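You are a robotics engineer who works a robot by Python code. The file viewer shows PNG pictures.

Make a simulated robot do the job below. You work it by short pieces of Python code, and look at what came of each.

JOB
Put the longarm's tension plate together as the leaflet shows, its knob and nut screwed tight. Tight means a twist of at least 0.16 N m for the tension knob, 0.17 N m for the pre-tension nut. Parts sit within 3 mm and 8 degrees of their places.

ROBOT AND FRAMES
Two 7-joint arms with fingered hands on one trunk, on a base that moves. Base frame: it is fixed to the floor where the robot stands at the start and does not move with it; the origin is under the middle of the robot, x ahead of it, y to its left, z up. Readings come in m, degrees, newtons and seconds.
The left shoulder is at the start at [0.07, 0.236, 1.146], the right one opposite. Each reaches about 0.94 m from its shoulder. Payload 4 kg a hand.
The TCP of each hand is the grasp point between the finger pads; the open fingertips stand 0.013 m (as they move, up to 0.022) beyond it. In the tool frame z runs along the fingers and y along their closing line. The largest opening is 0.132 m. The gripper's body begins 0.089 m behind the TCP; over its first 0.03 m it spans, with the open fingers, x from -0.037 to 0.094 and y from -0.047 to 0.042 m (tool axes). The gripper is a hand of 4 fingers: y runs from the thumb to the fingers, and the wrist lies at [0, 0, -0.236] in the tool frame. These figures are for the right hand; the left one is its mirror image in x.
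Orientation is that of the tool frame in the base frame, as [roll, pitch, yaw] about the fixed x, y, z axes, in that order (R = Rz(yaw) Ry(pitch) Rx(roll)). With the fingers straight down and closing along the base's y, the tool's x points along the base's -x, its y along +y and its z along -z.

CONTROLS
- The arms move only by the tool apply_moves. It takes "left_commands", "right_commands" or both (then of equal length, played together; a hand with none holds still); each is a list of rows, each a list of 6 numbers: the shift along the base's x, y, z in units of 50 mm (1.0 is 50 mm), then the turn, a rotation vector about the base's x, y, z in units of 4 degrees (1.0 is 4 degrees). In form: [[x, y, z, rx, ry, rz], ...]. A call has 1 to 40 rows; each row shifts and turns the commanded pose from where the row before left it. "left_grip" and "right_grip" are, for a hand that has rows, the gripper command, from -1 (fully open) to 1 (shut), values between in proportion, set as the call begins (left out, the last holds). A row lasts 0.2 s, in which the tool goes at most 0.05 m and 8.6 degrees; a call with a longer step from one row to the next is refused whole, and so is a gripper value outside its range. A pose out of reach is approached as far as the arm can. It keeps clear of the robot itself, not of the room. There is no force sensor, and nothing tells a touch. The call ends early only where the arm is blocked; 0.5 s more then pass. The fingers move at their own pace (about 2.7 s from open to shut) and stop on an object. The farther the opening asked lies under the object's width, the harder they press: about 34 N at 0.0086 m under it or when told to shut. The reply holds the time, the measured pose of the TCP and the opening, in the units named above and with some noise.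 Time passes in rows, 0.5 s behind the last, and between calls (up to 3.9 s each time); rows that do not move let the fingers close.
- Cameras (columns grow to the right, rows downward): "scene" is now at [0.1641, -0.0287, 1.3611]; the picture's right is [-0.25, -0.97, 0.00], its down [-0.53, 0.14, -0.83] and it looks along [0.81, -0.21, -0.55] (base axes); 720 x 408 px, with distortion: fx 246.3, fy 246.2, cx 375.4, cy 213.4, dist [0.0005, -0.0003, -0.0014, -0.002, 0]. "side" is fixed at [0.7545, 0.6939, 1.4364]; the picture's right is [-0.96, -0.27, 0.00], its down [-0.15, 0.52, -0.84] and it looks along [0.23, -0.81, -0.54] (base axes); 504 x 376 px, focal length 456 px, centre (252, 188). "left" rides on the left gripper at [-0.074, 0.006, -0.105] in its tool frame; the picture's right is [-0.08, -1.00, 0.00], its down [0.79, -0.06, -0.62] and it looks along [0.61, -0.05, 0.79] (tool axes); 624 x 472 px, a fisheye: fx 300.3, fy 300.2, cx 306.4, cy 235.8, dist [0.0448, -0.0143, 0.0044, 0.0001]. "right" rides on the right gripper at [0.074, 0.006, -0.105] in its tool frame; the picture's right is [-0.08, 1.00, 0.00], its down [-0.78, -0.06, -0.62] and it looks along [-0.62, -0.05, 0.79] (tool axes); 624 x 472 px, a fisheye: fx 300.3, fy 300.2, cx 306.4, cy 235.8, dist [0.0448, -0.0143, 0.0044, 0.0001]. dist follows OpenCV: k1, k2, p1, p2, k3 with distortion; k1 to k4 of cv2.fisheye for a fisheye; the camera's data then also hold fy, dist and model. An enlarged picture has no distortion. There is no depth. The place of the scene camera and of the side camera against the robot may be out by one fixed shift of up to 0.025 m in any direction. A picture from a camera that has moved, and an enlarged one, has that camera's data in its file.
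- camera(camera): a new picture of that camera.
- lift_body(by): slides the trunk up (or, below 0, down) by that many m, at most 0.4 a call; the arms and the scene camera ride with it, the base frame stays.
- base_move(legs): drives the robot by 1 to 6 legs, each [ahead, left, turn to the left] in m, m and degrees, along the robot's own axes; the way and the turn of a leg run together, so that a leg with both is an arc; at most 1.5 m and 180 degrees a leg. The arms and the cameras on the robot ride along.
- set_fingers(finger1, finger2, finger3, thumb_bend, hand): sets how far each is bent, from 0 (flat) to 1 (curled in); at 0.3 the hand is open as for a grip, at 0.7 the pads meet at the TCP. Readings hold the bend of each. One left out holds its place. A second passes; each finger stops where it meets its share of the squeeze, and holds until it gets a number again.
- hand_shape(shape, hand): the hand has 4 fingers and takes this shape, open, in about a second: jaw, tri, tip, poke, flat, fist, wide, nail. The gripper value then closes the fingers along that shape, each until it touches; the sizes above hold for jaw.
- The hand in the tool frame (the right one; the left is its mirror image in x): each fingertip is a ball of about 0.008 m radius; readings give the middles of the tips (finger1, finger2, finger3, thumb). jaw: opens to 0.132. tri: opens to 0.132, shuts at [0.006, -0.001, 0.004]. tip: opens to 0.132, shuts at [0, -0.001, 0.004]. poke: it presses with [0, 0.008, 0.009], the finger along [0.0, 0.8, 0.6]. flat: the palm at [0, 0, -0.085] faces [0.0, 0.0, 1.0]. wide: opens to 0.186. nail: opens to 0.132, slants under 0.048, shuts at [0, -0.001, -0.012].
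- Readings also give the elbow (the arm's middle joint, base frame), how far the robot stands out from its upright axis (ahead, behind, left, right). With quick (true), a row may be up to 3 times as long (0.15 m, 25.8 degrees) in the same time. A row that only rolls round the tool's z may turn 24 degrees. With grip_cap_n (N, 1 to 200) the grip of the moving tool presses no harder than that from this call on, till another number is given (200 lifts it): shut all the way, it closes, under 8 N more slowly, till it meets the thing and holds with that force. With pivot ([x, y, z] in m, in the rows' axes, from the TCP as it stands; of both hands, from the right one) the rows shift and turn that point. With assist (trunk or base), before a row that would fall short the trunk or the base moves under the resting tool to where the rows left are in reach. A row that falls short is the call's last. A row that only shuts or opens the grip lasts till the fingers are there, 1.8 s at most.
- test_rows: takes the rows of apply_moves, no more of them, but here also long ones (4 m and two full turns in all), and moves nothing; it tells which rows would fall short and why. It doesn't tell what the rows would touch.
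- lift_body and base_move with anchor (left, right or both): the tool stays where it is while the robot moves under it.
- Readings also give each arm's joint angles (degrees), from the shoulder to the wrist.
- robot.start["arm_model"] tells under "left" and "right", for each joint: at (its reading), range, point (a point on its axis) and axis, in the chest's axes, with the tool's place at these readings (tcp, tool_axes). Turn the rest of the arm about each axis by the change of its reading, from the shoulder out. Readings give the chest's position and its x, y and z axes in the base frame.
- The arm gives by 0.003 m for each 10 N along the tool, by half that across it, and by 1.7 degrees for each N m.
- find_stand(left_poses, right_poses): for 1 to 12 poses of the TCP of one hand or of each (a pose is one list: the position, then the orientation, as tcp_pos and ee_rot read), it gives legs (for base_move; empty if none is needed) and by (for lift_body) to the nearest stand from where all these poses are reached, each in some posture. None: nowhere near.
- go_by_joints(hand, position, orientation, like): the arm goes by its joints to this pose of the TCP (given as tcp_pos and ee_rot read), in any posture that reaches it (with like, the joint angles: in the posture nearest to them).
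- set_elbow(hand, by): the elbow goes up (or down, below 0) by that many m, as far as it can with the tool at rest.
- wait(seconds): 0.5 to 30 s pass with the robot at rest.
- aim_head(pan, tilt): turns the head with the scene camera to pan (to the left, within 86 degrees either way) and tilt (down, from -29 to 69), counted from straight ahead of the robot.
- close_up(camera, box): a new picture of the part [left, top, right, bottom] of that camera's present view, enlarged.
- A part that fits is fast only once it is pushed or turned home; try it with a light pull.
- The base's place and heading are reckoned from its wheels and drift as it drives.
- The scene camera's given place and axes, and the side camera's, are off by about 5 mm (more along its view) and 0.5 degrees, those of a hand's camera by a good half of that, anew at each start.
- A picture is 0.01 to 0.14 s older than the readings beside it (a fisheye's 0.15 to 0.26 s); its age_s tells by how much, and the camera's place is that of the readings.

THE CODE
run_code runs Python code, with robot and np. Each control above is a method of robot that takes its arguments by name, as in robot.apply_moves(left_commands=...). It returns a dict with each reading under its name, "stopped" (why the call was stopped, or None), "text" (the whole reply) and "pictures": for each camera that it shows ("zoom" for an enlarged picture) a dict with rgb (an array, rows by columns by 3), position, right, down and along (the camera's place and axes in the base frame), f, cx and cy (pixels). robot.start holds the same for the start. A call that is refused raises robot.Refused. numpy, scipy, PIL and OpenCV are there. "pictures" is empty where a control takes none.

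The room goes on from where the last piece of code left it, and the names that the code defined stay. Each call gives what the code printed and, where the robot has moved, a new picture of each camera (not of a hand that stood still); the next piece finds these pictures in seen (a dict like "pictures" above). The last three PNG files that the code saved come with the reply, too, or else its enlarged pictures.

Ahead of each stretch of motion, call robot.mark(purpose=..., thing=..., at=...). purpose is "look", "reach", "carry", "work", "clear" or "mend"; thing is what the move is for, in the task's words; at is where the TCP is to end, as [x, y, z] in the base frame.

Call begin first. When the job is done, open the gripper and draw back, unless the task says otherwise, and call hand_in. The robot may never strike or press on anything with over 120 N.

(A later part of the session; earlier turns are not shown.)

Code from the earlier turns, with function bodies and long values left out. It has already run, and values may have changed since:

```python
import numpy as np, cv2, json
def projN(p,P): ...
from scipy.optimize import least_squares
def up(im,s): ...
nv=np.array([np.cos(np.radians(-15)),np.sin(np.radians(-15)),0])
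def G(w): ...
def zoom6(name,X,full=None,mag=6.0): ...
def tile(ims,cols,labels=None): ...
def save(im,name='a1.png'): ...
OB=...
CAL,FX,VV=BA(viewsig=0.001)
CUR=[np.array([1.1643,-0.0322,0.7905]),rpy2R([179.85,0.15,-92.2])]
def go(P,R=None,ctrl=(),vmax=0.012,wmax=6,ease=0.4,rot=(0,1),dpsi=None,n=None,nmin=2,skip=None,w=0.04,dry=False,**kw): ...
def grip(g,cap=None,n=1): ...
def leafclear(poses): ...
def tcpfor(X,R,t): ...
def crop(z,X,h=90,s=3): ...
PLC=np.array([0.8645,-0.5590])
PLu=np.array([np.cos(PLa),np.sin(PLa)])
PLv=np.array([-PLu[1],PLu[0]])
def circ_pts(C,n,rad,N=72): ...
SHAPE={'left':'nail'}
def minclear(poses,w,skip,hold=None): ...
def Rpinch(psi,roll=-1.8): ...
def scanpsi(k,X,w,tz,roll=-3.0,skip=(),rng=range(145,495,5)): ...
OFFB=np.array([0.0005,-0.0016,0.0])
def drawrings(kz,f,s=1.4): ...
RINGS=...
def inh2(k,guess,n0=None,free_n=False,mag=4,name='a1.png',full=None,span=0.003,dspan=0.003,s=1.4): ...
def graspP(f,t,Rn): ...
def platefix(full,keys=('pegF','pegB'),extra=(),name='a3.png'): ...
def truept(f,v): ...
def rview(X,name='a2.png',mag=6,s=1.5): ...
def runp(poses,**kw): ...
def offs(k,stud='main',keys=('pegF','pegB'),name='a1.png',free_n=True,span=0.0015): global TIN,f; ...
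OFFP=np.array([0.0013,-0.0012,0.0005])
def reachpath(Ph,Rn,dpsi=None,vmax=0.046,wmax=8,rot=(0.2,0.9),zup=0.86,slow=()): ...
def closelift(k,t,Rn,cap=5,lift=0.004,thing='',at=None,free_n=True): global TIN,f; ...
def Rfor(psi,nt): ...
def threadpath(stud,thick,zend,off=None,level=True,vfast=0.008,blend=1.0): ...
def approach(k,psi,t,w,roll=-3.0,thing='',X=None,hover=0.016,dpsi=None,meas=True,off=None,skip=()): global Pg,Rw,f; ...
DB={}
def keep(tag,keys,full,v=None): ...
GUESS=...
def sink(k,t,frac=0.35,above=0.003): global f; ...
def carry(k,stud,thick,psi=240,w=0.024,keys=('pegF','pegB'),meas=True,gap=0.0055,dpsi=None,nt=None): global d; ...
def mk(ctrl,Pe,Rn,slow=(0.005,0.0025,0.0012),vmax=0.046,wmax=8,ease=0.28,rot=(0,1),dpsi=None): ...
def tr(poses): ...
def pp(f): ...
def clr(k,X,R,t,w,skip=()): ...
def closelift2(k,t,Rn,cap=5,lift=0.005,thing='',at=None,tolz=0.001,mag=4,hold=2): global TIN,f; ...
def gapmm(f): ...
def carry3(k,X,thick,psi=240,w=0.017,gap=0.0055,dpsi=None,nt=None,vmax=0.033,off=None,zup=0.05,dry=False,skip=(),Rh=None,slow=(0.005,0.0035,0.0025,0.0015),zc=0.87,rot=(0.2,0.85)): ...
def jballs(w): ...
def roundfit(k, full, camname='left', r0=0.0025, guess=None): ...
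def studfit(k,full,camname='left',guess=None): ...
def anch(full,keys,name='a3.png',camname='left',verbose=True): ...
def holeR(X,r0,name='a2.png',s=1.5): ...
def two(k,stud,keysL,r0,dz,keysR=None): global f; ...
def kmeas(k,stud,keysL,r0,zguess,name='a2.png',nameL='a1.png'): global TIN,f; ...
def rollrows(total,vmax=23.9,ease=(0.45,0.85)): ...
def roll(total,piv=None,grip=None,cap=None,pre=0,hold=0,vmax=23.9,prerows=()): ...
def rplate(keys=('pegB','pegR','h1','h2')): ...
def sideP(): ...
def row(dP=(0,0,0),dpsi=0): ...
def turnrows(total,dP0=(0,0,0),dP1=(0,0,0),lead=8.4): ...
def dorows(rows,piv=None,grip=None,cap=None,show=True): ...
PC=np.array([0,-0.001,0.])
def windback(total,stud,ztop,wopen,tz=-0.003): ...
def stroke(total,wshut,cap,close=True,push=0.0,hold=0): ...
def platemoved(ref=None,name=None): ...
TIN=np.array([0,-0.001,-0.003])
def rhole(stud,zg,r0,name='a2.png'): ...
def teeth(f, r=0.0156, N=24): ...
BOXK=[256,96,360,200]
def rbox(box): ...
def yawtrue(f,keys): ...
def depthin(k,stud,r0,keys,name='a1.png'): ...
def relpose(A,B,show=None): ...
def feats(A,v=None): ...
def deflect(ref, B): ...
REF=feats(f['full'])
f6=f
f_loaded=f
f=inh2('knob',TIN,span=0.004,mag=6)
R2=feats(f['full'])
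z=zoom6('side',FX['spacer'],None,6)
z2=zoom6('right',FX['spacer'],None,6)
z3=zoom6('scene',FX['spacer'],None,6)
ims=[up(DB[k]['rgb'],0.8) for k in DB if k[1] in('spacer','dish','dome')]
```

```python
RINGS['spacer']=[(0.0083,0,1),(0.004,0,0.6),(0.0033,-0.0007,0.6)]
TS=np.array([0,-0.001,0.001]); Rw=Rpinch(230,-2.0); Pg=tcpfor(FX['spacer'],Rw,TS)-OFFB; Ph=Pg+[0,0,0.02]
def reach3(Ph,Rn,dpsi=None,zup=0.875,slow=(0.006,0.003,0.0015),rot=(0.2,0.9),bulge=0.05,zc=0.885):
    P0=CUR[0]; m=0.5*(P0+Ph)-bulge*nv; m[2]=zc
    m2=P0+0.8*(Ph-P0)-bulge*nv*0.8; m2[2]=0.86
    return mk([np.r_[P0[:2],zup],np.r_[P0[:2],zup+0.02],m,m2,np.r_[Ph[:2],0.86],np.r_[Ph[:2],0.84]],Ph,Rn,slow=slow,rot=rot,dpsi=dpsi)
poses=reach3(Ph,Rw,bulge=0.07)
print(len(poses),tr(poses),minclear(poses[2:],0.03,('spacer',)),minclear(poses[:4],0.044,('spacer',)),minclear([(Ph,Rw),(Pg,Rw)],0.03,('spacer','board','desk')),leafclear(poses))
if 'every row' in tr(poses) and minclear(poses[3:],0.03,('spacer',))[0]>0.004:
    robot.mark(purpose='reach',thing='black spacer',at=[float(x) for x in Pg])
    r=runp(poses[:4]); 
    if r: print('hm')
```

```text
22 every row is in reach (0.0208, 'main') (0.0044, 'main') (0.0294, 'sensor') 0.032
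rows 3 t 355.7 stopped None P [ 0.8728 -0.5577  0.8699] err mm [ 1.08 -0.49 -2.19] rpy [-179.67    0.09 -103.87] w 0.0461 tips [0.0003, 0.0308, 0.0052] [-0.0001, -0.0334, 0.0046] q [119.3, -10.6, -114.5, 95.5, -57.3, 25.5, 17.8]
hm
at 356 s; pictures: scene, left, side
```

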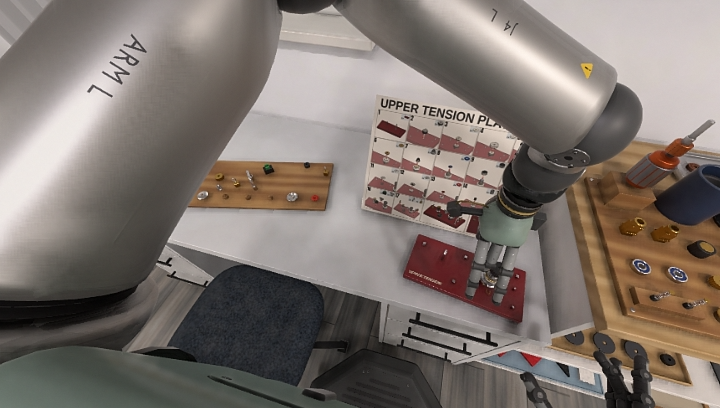

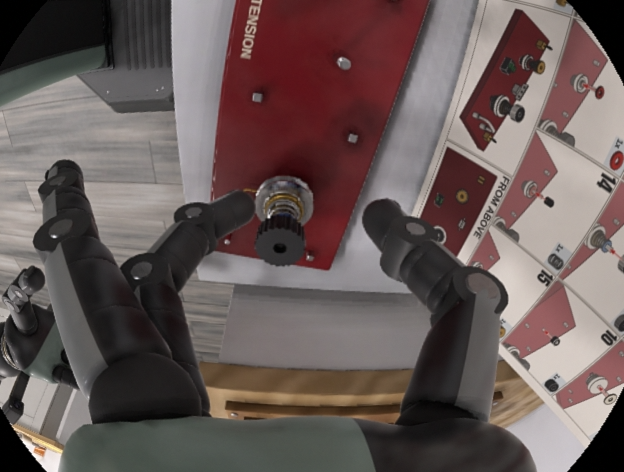

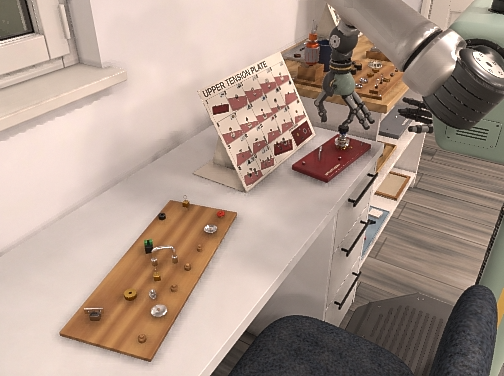

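```python
P0=CUR[0]; m=0.5*(P0+Ph)-0.07*nv; m[2]=0.885; m2=P0+0.8*(Ph-P0)-0.055*nv; m2[2]=0.86
poses=mk([m,m2,np.r_[Ph[:2],0.86],np.r_[Ph[:2],0.84]],Ph,Rw,slow=(0.006,0.003,0.0015),rot=(0.1,0.9),ease=0.33)
c=minclear(poses,0.03,('spacer',)); print(len(poses),c)
if c[0]>0.005:
    r=runp(poses,grip=G(0.030),hold=1)
    f=inh2('spacer',TS+[0,0,0.02],span=0.005,mag=5); print('to grasp',((graspP(f,TS,Rw)-Pg)*1e3).round(1)); save(up(f['full']['rgb'],2),'a2.png')
    GUESS['red']=list(FX['red']); keep('spacerhover',GUESS,f['full'])
```

```text
20 (0.0263, 'desk')
rows 20 t 360.4 stopped None P [ 1.2345 -0.1183  0.7841] err mm [ 2.27 -0.9   1.07] rpy [ 178.51    0.09 -129.81] w 0.0287 tips [-0.0005, 0.0223, 0.0053] [0.0007, -0.0237, 0.0038] q [98.0, 27.9, -130.9, 47.0, -67.5, 29.8, -93.3]
spacer in tool [ 0.0007 -0.0016  0.0183] tilt deg (x,y) [-0.1  1.5] world n [0. 0.] C [ 1.235  -0.1195  0.7657] score 1.07
to grasp [-0.3 -0.6  2.7]
at 360 s; pictures: scene, right, left, side, a1.png, a2.png
```

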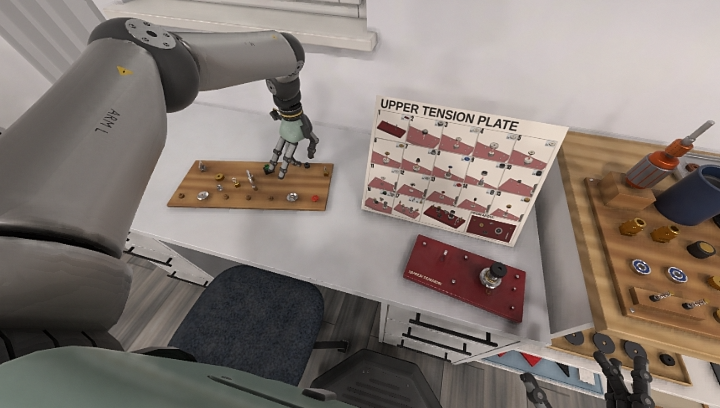

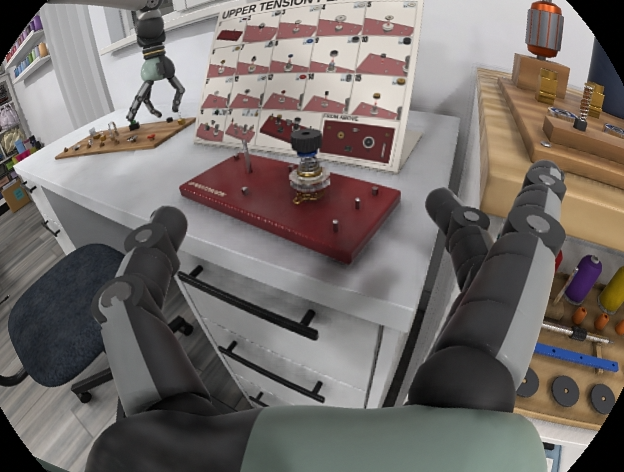

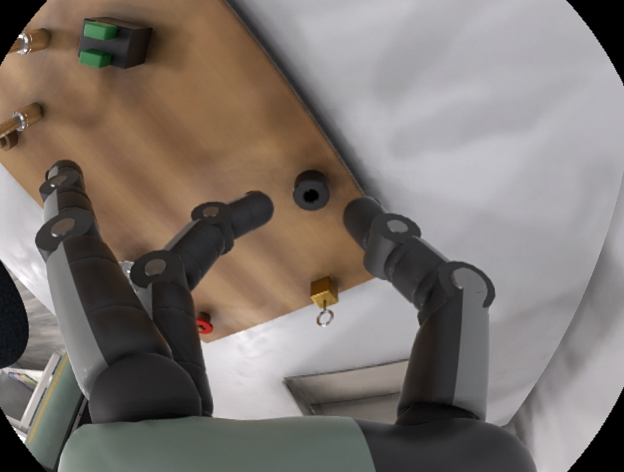

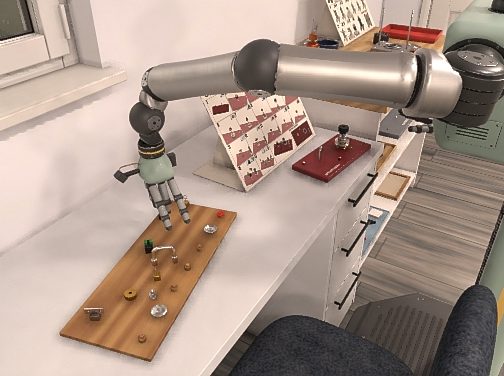

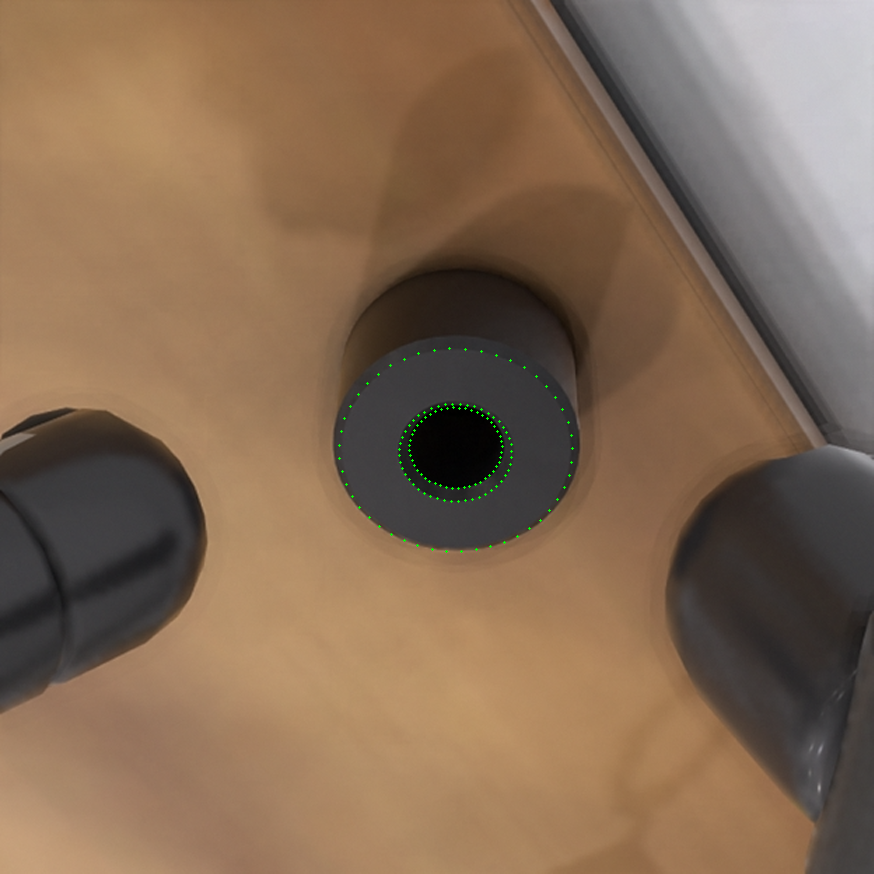

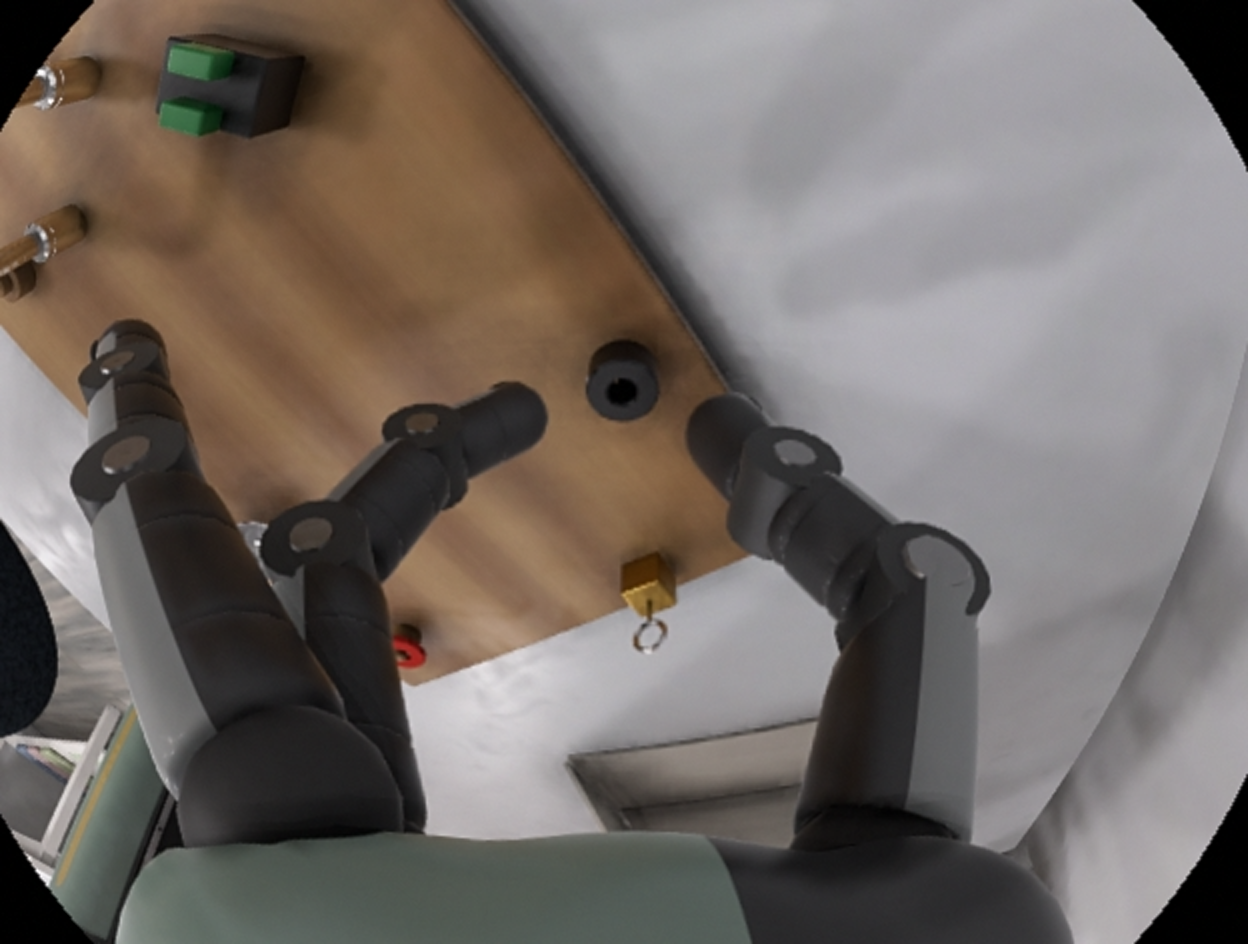

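```python
kz=f['kz']; s_=1.4
def sil(C,R): 
    uv=projN(kz,circ_pts(C,np.array([0,0,1.]),R,360))[0]*s_; return uv[:,0].min(),uv[:,0].max(),uv[:,1].min(),uv[:,1].max()
for zb in (0.7497,0.7507):
    def res(x):
        a=sil(np.array([x[0],x[1],zb+x[3]-0.0006]),x[2]); b=sil(np.array([x[0],x[1],zb+0.0005]),x[2]); c=sil(np.array([x[0],x[1],zb+x[3]]),x[2]-0.0006)
        return [a[0]-333,a[1]-580,a[2]-336,b[2]-269,c[3]-550]
    s=least_squares(res,[1.234,-0.12,0.009,0.012],x_scale=1e-3); print(zb,s.x,s.fun.round(1), Rw.T@(np.r_[s.x[:2],zb+s.x[3]]-f['P']))
print(f['P'],CUR[0])
```

```text
0.7497 [ 1.2337 -0.1214  0.0091  0.012 ] [-0.3  0.3  0.3  0.  -0.4] [ 0.0029 -0.0021  0.0223]
0.7507 [ 1.234  -0.1209  0.0091  0.0119] [-0.3  0.3  0.3  0.  -0.4] [ 0.0024 -0.002   0.0214]
[ 1.2345 -0.1183  0.7841] [ 1.2323 -0.1174  0.783 ]
at 360 s; pictures: none, as the robot has not moved
```

```python
RINGS['spacer']=[(0.0091,-0.0006,1),(0.0041,0,0.3),(0.0034,-0.0007,0.6),(0.0091,-0.0115,0.6)]
f=inh2('spacer',[0.0024,-0.002,0.0214],span=0.002,dspan=0.002,mag=5,name=None)
sink('spacer',TS,frac=0.6)
save(drawrings(f['kz'],f),'a2.png')
r=closelift2('spacer',TS,Rw,cap=7,lift=0.006,thing='black spacer',at=[0.9019,-0.5074,0.777],mag=5)
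```

```text
spacer in tool [ 0.0026 -0.0018  0.0218] tilt deg (x,y) [-0.1  1.5] world n [0. 0.] C [ 1.2339 -0.1211  0.7622] score 1.27
rows 6 t 361.7 stopped None P [ 1.2325 -0.1196  0.7676] err mm [ 1.08 -0.85  1.14] rpy [ 178.22    0.02 -129.95] w 0.0287 tips [-0.0005, 0.0223, 0.0053] [0.0007, -0.0237, 0.0038] q [94.7, 27.7, -127.0, 44.3, -68.8, 27.1, -95.5]
spacer in tool [ 0.     -0.0006  0.0068] tilt deg (x,y) [-0.   1.8] world n [0. 0.] C [ 1.2328 -0.1198  0.7609] score 1.26
to grasp [-1.3 -0.9 -2.2]
rows 3 t 362.8 stopped None P [ 1.2337 -0.1208  0.7639] err mm [ 2.71 -2.44  3.18] rpy [ 178.68   -0.04 -129.85] w 0.03 tips [-0.0005, 0.0223, 0.0053] [0.0006, -0.0224, 0.0026] q [94.3, 27.9, -126.7, 44.5, -68.2, 26.8, -95.2]
spacer in tool [-0.0005 -0.0003  0.0023] tilt deg (x,y) [0.  1.3] world n [0. 0.] C [ 1.2342 -0.1205  0.7616] score 1.18
not closed [-0.0005  0.0007  0.0013]
at 363 s; pictures: scene, right, left, side, a2.png, a1.png
```

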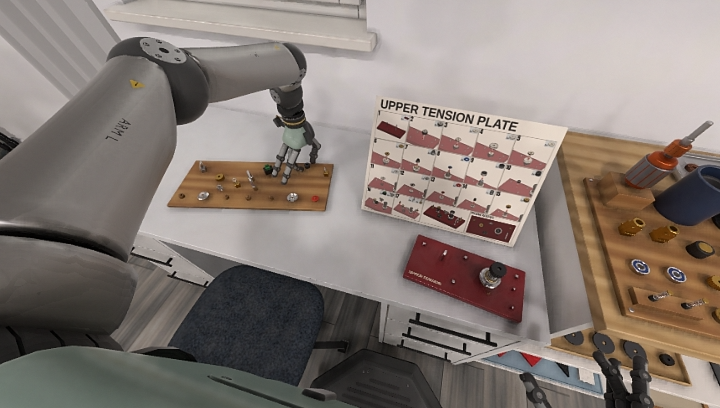

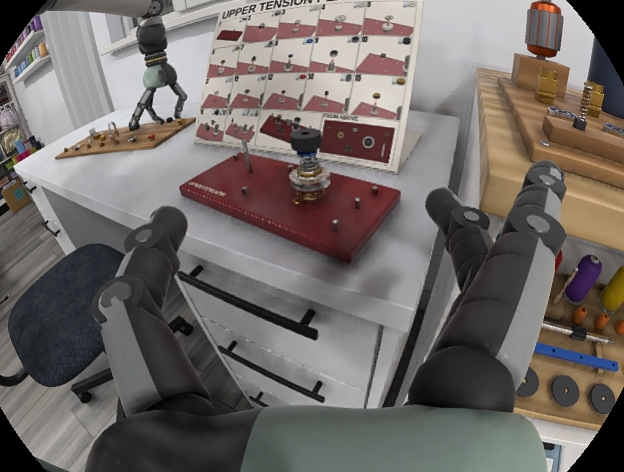

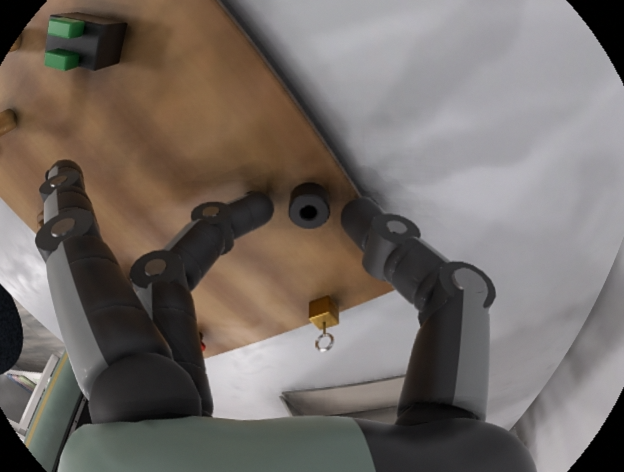

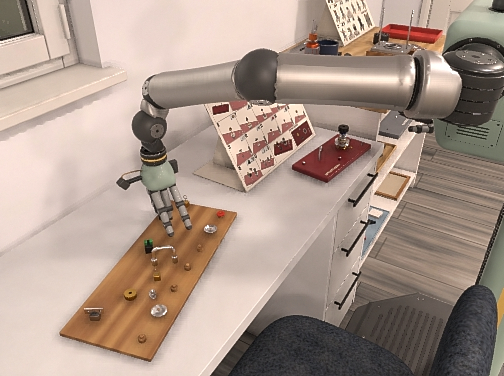

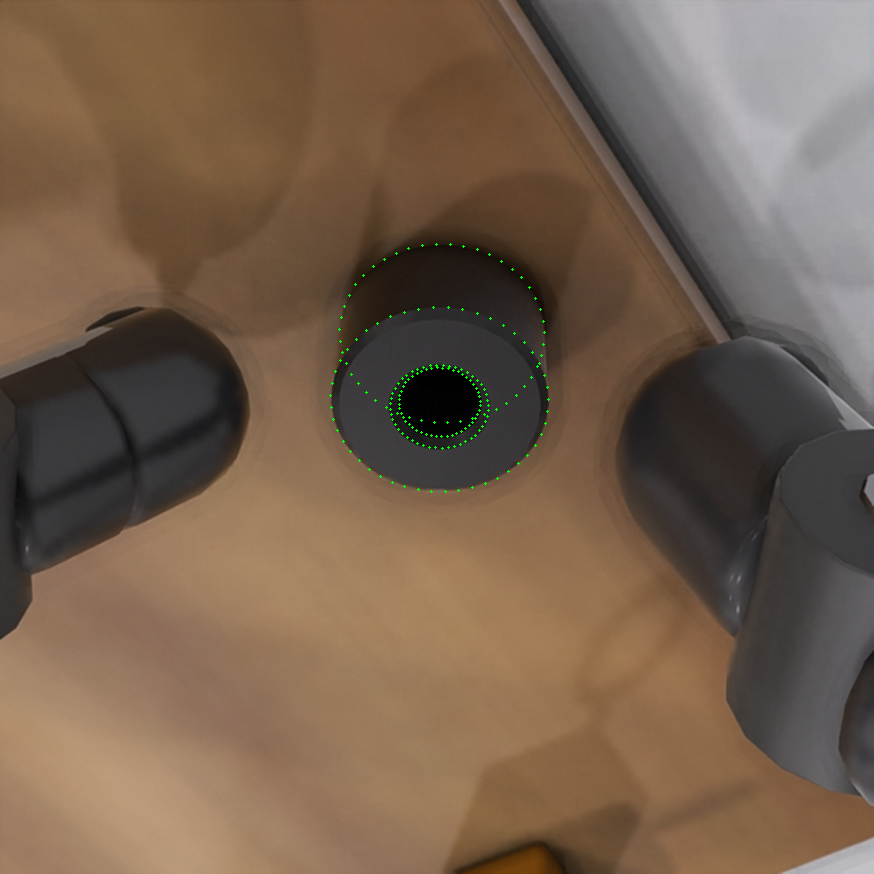

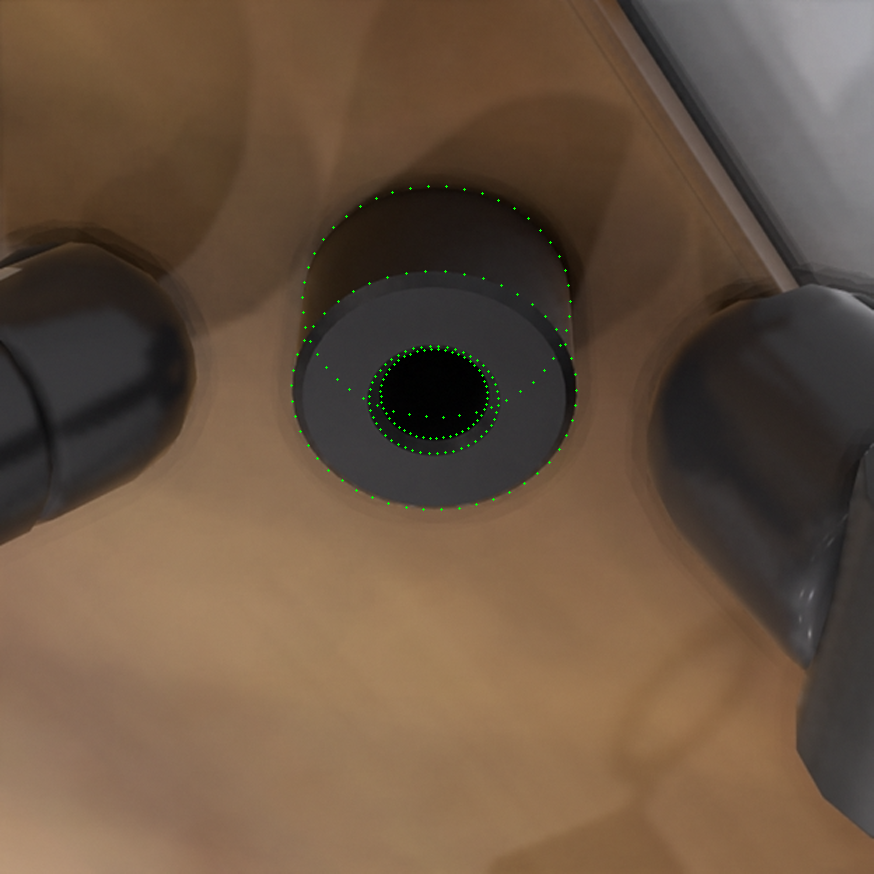

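```python
Xs_=CUR[0]+np.array([0,0,0.002])+f['R']@f['t']; print(Xs_)
robot.mark(purpose='reach',thing='black spacer',at=[1.2310,-0.1185,0.7455])
r=go(CUR[0]+[0,0,0.010],nmin=2)
r=robot.hand_shape(shape='nail',hand='left'); SHAPE['left']='nail'; print(r['time'],r['left_fingertips'])
TS=np.array([0,-0.002,-0.0158]); Rw=Rpinch(230,-3.5)
Xc=np.array([1.2315,-0.1189,0.7610])   # spacer top in commanded coordinates
Pg=tcpfor(Xc,Rw,TS); print(Pg,CUR[0])
poses=[(CUR[0].copy(),CUR[1])]*2
r=grip(G(0.028),n=2); print(r['left_fingertips'])
r=go(Pg+[0,0,0.004],Rw,ctrl=[np.r_[Pg[:2],CUR[0][2]-0.003]],vmax=0.007,hold=1)
f=inh2('spacer',TS+[0,0,0.004],span=0.003,mag=5); print('to grasp',((graspP(f,TS,Rw)-Pg)*1e3).round(1)); save(up(f['full']['rgb'],2),'a2.png')
```

```text
[ 1.2315 -0.1181  0.7605]
rows 3 t 363.7 stopped None P [ 1.2328 -0.1197  0.7705] err mm [ 1.84 -1.37 -0.23] rpy [ 178.41    0.03 -129.92] w 0.0301 tips [-0.0005, 0.0223, 0.0053] [0.0007, -0.0257, 0.0041] q [95.2, 28.1, -126.8, 45.1, -69.1, 26.8, -95.3]
364.6 [[-0.0229, 0.1026, -0.0124], [0.0002, 0.073, 0.0056], [0.0231, 0.1024, -0.0127], [-0.0001, -0.0733, 0.0052]]
[ 1.2292 -0.117   0.7454] [ 1.231  -0.1183  0.7708]
t 367.2 stopped None w 0.0299 tips [-0.0002, 0.0222, -0.011] [0.0004, -0.0247, -0.0116] [1.2309, -0.1201, 0.7713] [178.4, -0.1, -129.9]
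[[-0.0229, 0.1026, -0.0124], [-0.0002, 0.0222, -0.011], [0.0231, 0.1024, -0.0127], [0.0004, -0.0247, -0.0116]]
rows 6 t 368.5 stopped None P [ 1.2322 -0.1189  0.7501] err mm [ 2.92 -1.87  0.76] rpy [ 176.77   -0.22 -129.97] w 0.0298 tips [-0.0002, 0.0222, -0.011] [0.0004, -0.0247, -0.0116] q [92.0, 24.7, -129.3, 39.1, -68.5, 30.0, -96.7]
spacer in tool [-0.     -0.0021 -0.0114] tilt deg (x,y) [0.2 3.2] world n [0. 0.] C [ 1.2343 -0.1206  0.7614] score 1.16
to grasp [-0.1  0.2 -0.4]
at 369 s; pictures: scene, right, left, side, a1.png, a2.png
```

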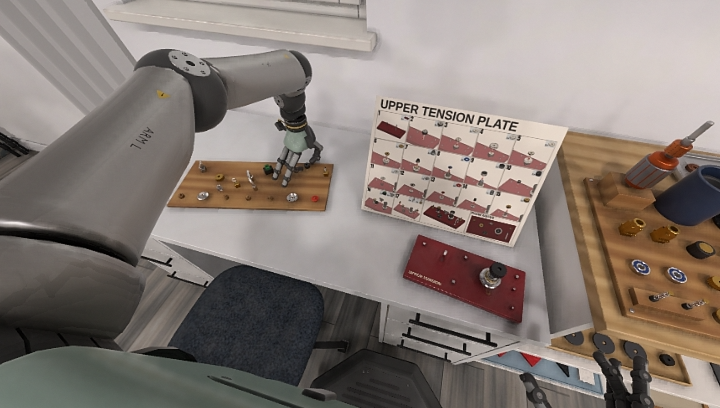

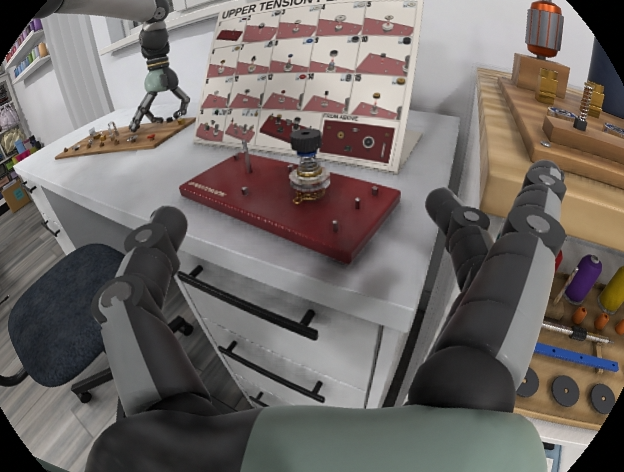

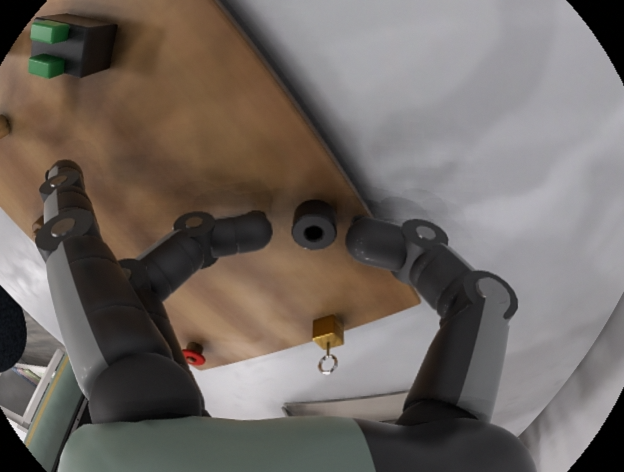

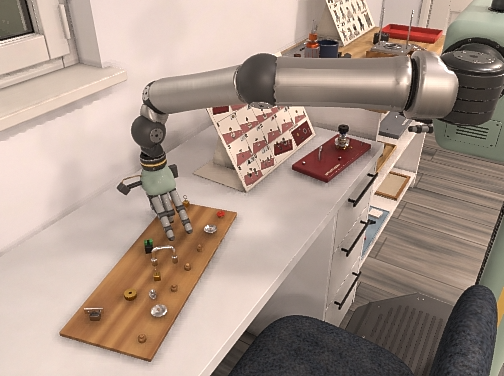

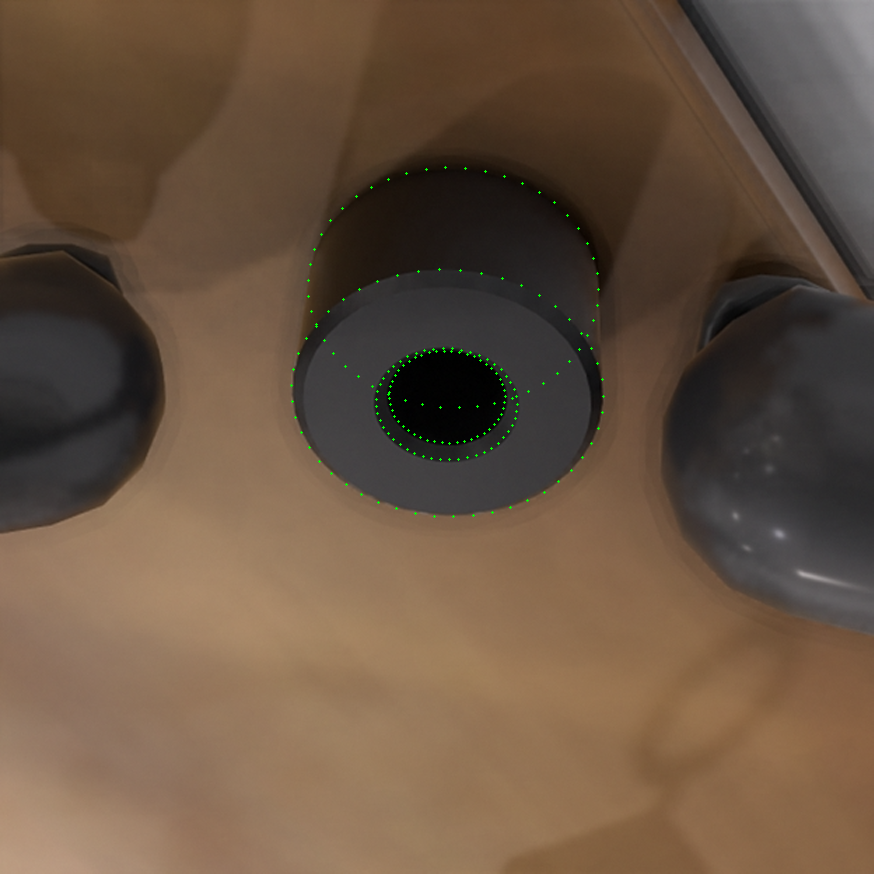

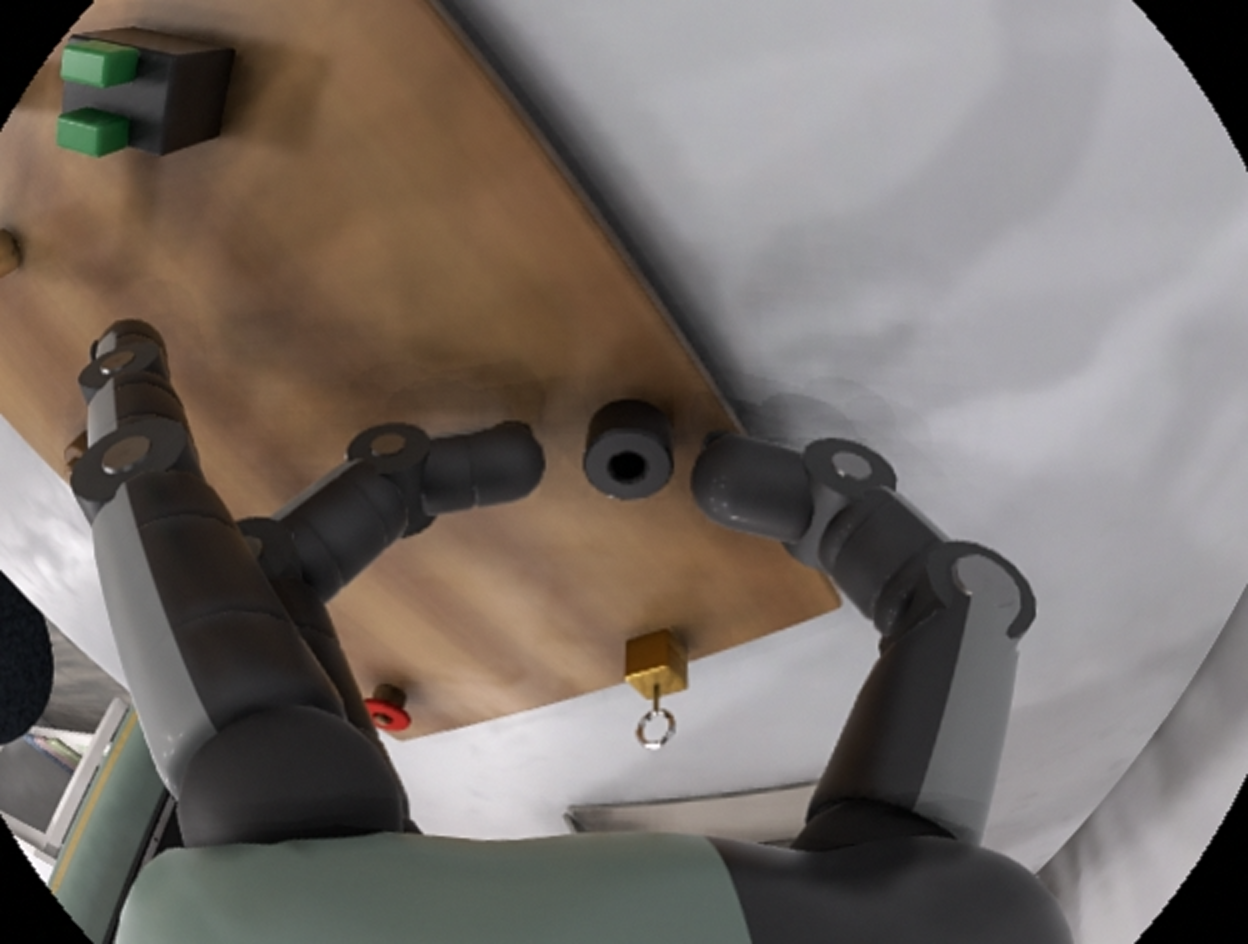

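```python
def closelift3(k,t,Rn,wshut=0.0,cap=5,lift=0.005,thing='',at=None,tolz=0.0013,mag=4,hold=2,move=True):
    global f,TIN
    if move: r=go(graspP(f,t,Rn),Rn,nmin=2,hold=1)
    f=inh2(k,t,span=0.001,dspan=0.0015,name=None,mag=mag); e=f['t']-t; p0=pp(f)
    if abs(e[2])>tolz or abs(e[0])>0.001 or abs(e[1])>0.002: print('not closed',e); save(drawrings(f['kz'],f),'a1.png'); return None
    r=grip(G(wshut),cap=cap,n=2); print(r['left_fingertips'])
    f=inh2(k,f['t'],n0=f['nt'],free_n=True,span=0.002,dspan=0.0015,name='a3.png',mag=mag,s=1); p1=pp(f)
    robot.mark(purpose='carry',thing=thing,at=[float(x) for x in at])
    r=go(CUR[0]+[0,0,lift],nmin=2,hold=hold)
    f=inh2(k,f['t'],n0=f['nt'],free_n=True,span=0.002,dspan=0.002,mag=mag); TIN=f['t'].copy(); print('p open, closed, lifted',round(p0,2),round(p1,2),round(pp(f),2))
    return r
TS=np.array([0,-0.002,-0.0155])
r=closelift3('spacer',TS,Rw,wshut=0.006,cap=7,lift=0.006,thing='black spacer',at=[0.9019,-0.5074,0.762],mag=5)
```

```text
rows 3 t 369.2 stopped None P [ 1.229  -0.119   0.7464] err mm [-0.15 -2.2   1.17] rpy [ 176.86   -0.08 -129.91] w 0.03 tips [-0.0002, 0.0222, -0.011] [0.0001, -0.0231, -0.0127] q [91.8, 24.9, -129.0, 39.3, -68.1, 29.6, -96.5]
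spacer in tool [ 0.0001 -0.002  -0.0142] tilt deg (x,y) [0.1 3.1] world n [0. 0.] C [ 1.2311 -0.1209  0.7605] score 1.19
t 370.7 stopped None w 0.0122 tips [0.0003, 0.0116, -0.0112] [-0.0002, -0.0182, -0.0137] [1.2299, -0.1185, 0.7465] [176.7, -0.2, -129.9]
[[-0.0235, 0.0937, -0.0039], [0.0003, 0.0116, -0.0112], [0.0233, 0.0918, -0.0046], [-0.0002, -0.0182, -0.0137]]
spacer in tool [-0.0001 -0.0024 -0.0161] tilt deg (x,y) [0.3 3.7] world n [-0.4  0.2] C [ 1.2332 -0.1206  0.763 ] score 0.98
rows 4 t 371.8 stopped None P [ 1.2314 -0.1183  0.7511] err mm [ 2.21 -1.52 -0.15] rpy [ 176.41   -0.06 -129.95] w 0.0119 tips [0.0003, 0.0116, -0.0112] [-0.0002, -0.0182, -0.0137] q [92.2, 24.4, -129.6, 38.9, -69.0, 30.3, -96.9]
spacer in tool [ 0.     -0.0025 -0.0155] tilt deg (x,y) [-0.1  3.2] world n [ 0.4 -0.1] C [ 1.2341 -0.1206  0.7664] score 0.95
p open, closed, lifted 8.88 9.9 9.6
at 372 s; pictures: scene, left, side, a3.png, a1.png
```

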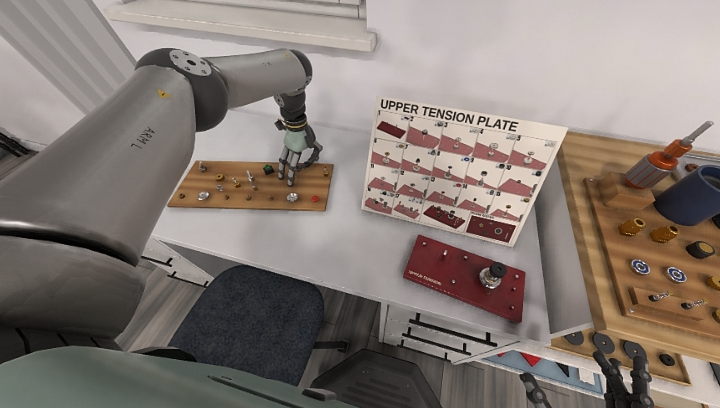

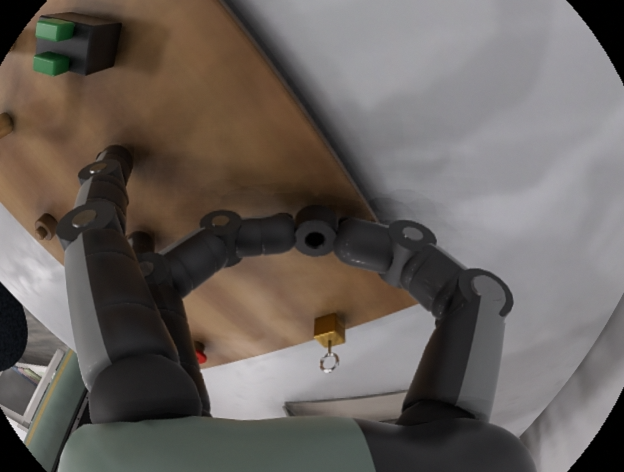

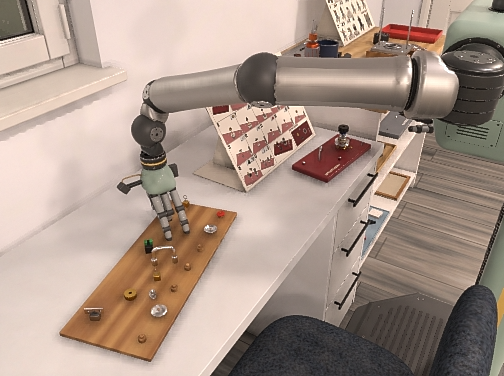

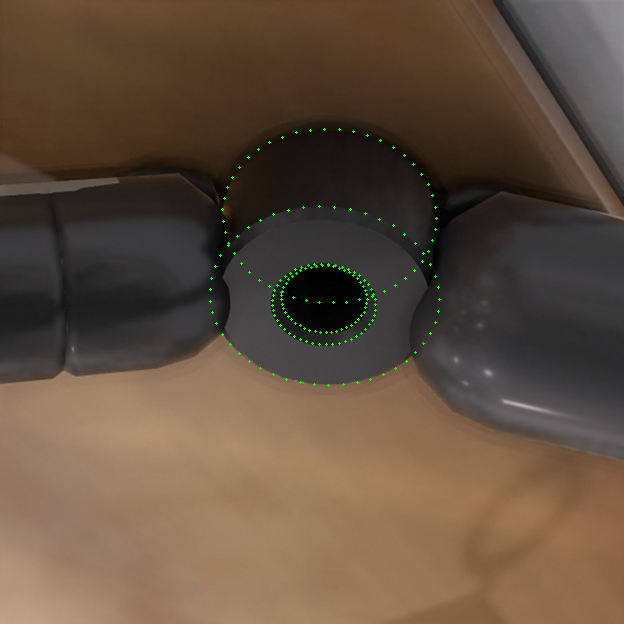

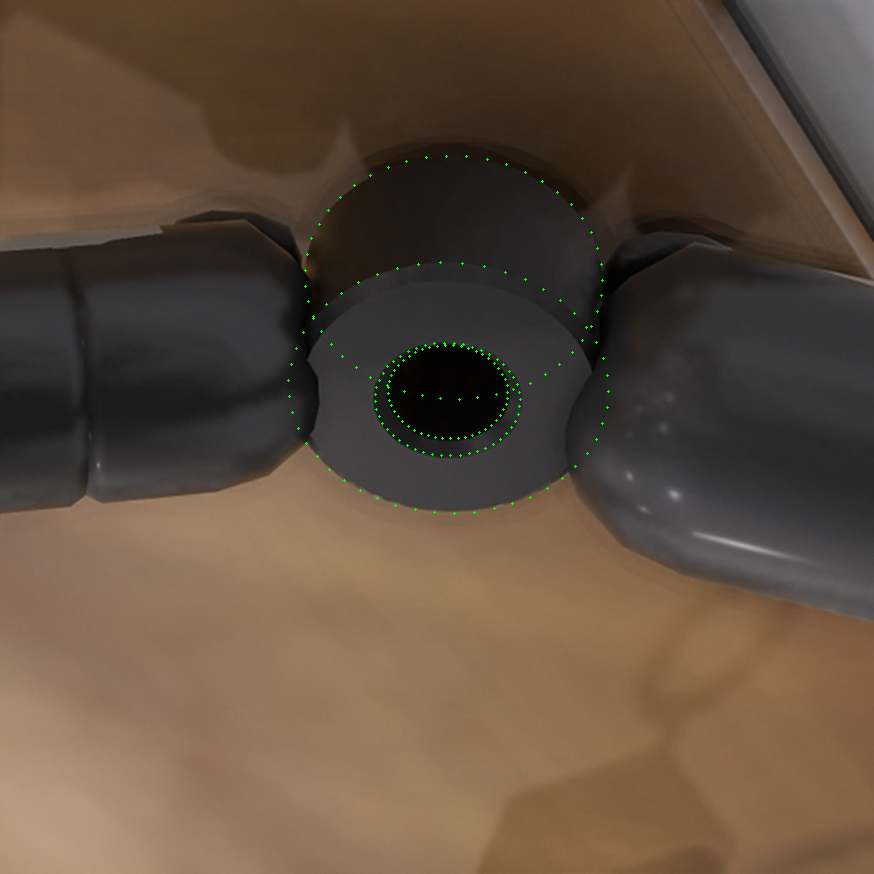

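```python
def carry4(k,X,thick,Rh,w=0.017,gap=0.0055,dpsi=None,vmax=0.034,off=None,zup=0.05,dry=False,skip=(),slow=(0.005,0.0035,0.0025,0.0015),zc=0.85,rot=(0.2,0.85),bulge=0.07,hold=2):
    OB.pop(k,None); off=OFFP if off is None else off
    Pe=tcpfor(np.array(X)+[0,0,thick+gap],Rh,TIN)-off+[0,0.001,0]
    P0=CUR[0]; z0=P0[2]+zup
    m1=P0+(Pe-P0)*0.33-bulge*nv; m1[2]=max(0.83,z0+0.01); m2=P0+(Pe-P0)*0.72-bulge*0.7*nv; m2[2]=zc
    ctrl=[np.r_[P0[:2],z0],np.r_[P0[:2],z0+0.02],m1,m2,np.r_[Pe[:2],zc+0.005],np.r_[Pe[:2],max(zc-0.015,Pe[2]+sum(slow)+0.012)]]
    poses=mk(ctrl,Pe,Rh,slow=slow,vmax=vmax,wmax=7,ease=0.2,rot=rot,dpsi=dpsi)
    c=minclear(poses[2:],w,('pin_'+k,)+tuple(skip)); print(len(poses),c,'leaflet',leafclear(poses),tr(poses))
    if dry: return poses
    if c[0]<0.002: print('NOT RUN'); return None
    return runp(poses,hold=hold)
OFFQ=np.array([0.0012,-0.0018,0.0005])
Rh=Rpinch(240,-3.3)
r=carry4('spacer',FX['pre'],0.012,Rh,w=0.0125,off=OFFQ,skip=('pre',),bulge=0.09)
if r:
    f=inh2('spacer',TIN,n0=f['nt'],free_n=True,span=0.002,mag=5); print(pp(f)); rview(FX['pre']); save(up(f['full']['rgb'],2),'a3.png')
```

```text
26 (np.float64(0.028), 'leaflet') leaflet 0.028 every row is in reach
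rows 27 t 377.9 stopped None P [ 0.8999 -0.5026  0.8097] err mm [ 2.15  0.28 -0.16] rpy [ 176.72   -0.04 -120.07] w 0.0118 tips [0.0003, 0.0116, -0.0112] [-0.0002, -0.0182, -0.0137] q [102.8, -0.6, -109.7, 95.4, -69.6, 14.0, -9.9]
spacer in tool [ 0.     -0.0027 -0.0155] tilt deg (x,y) [-0.4  3.5] world n [0.  0.5] C [ 0.903  -0.5044  0.825 ] score 1.25
9.606794523222968
at 378 s; pictures: scene, right, left, side, a1.png, a2.png, a3.png
```

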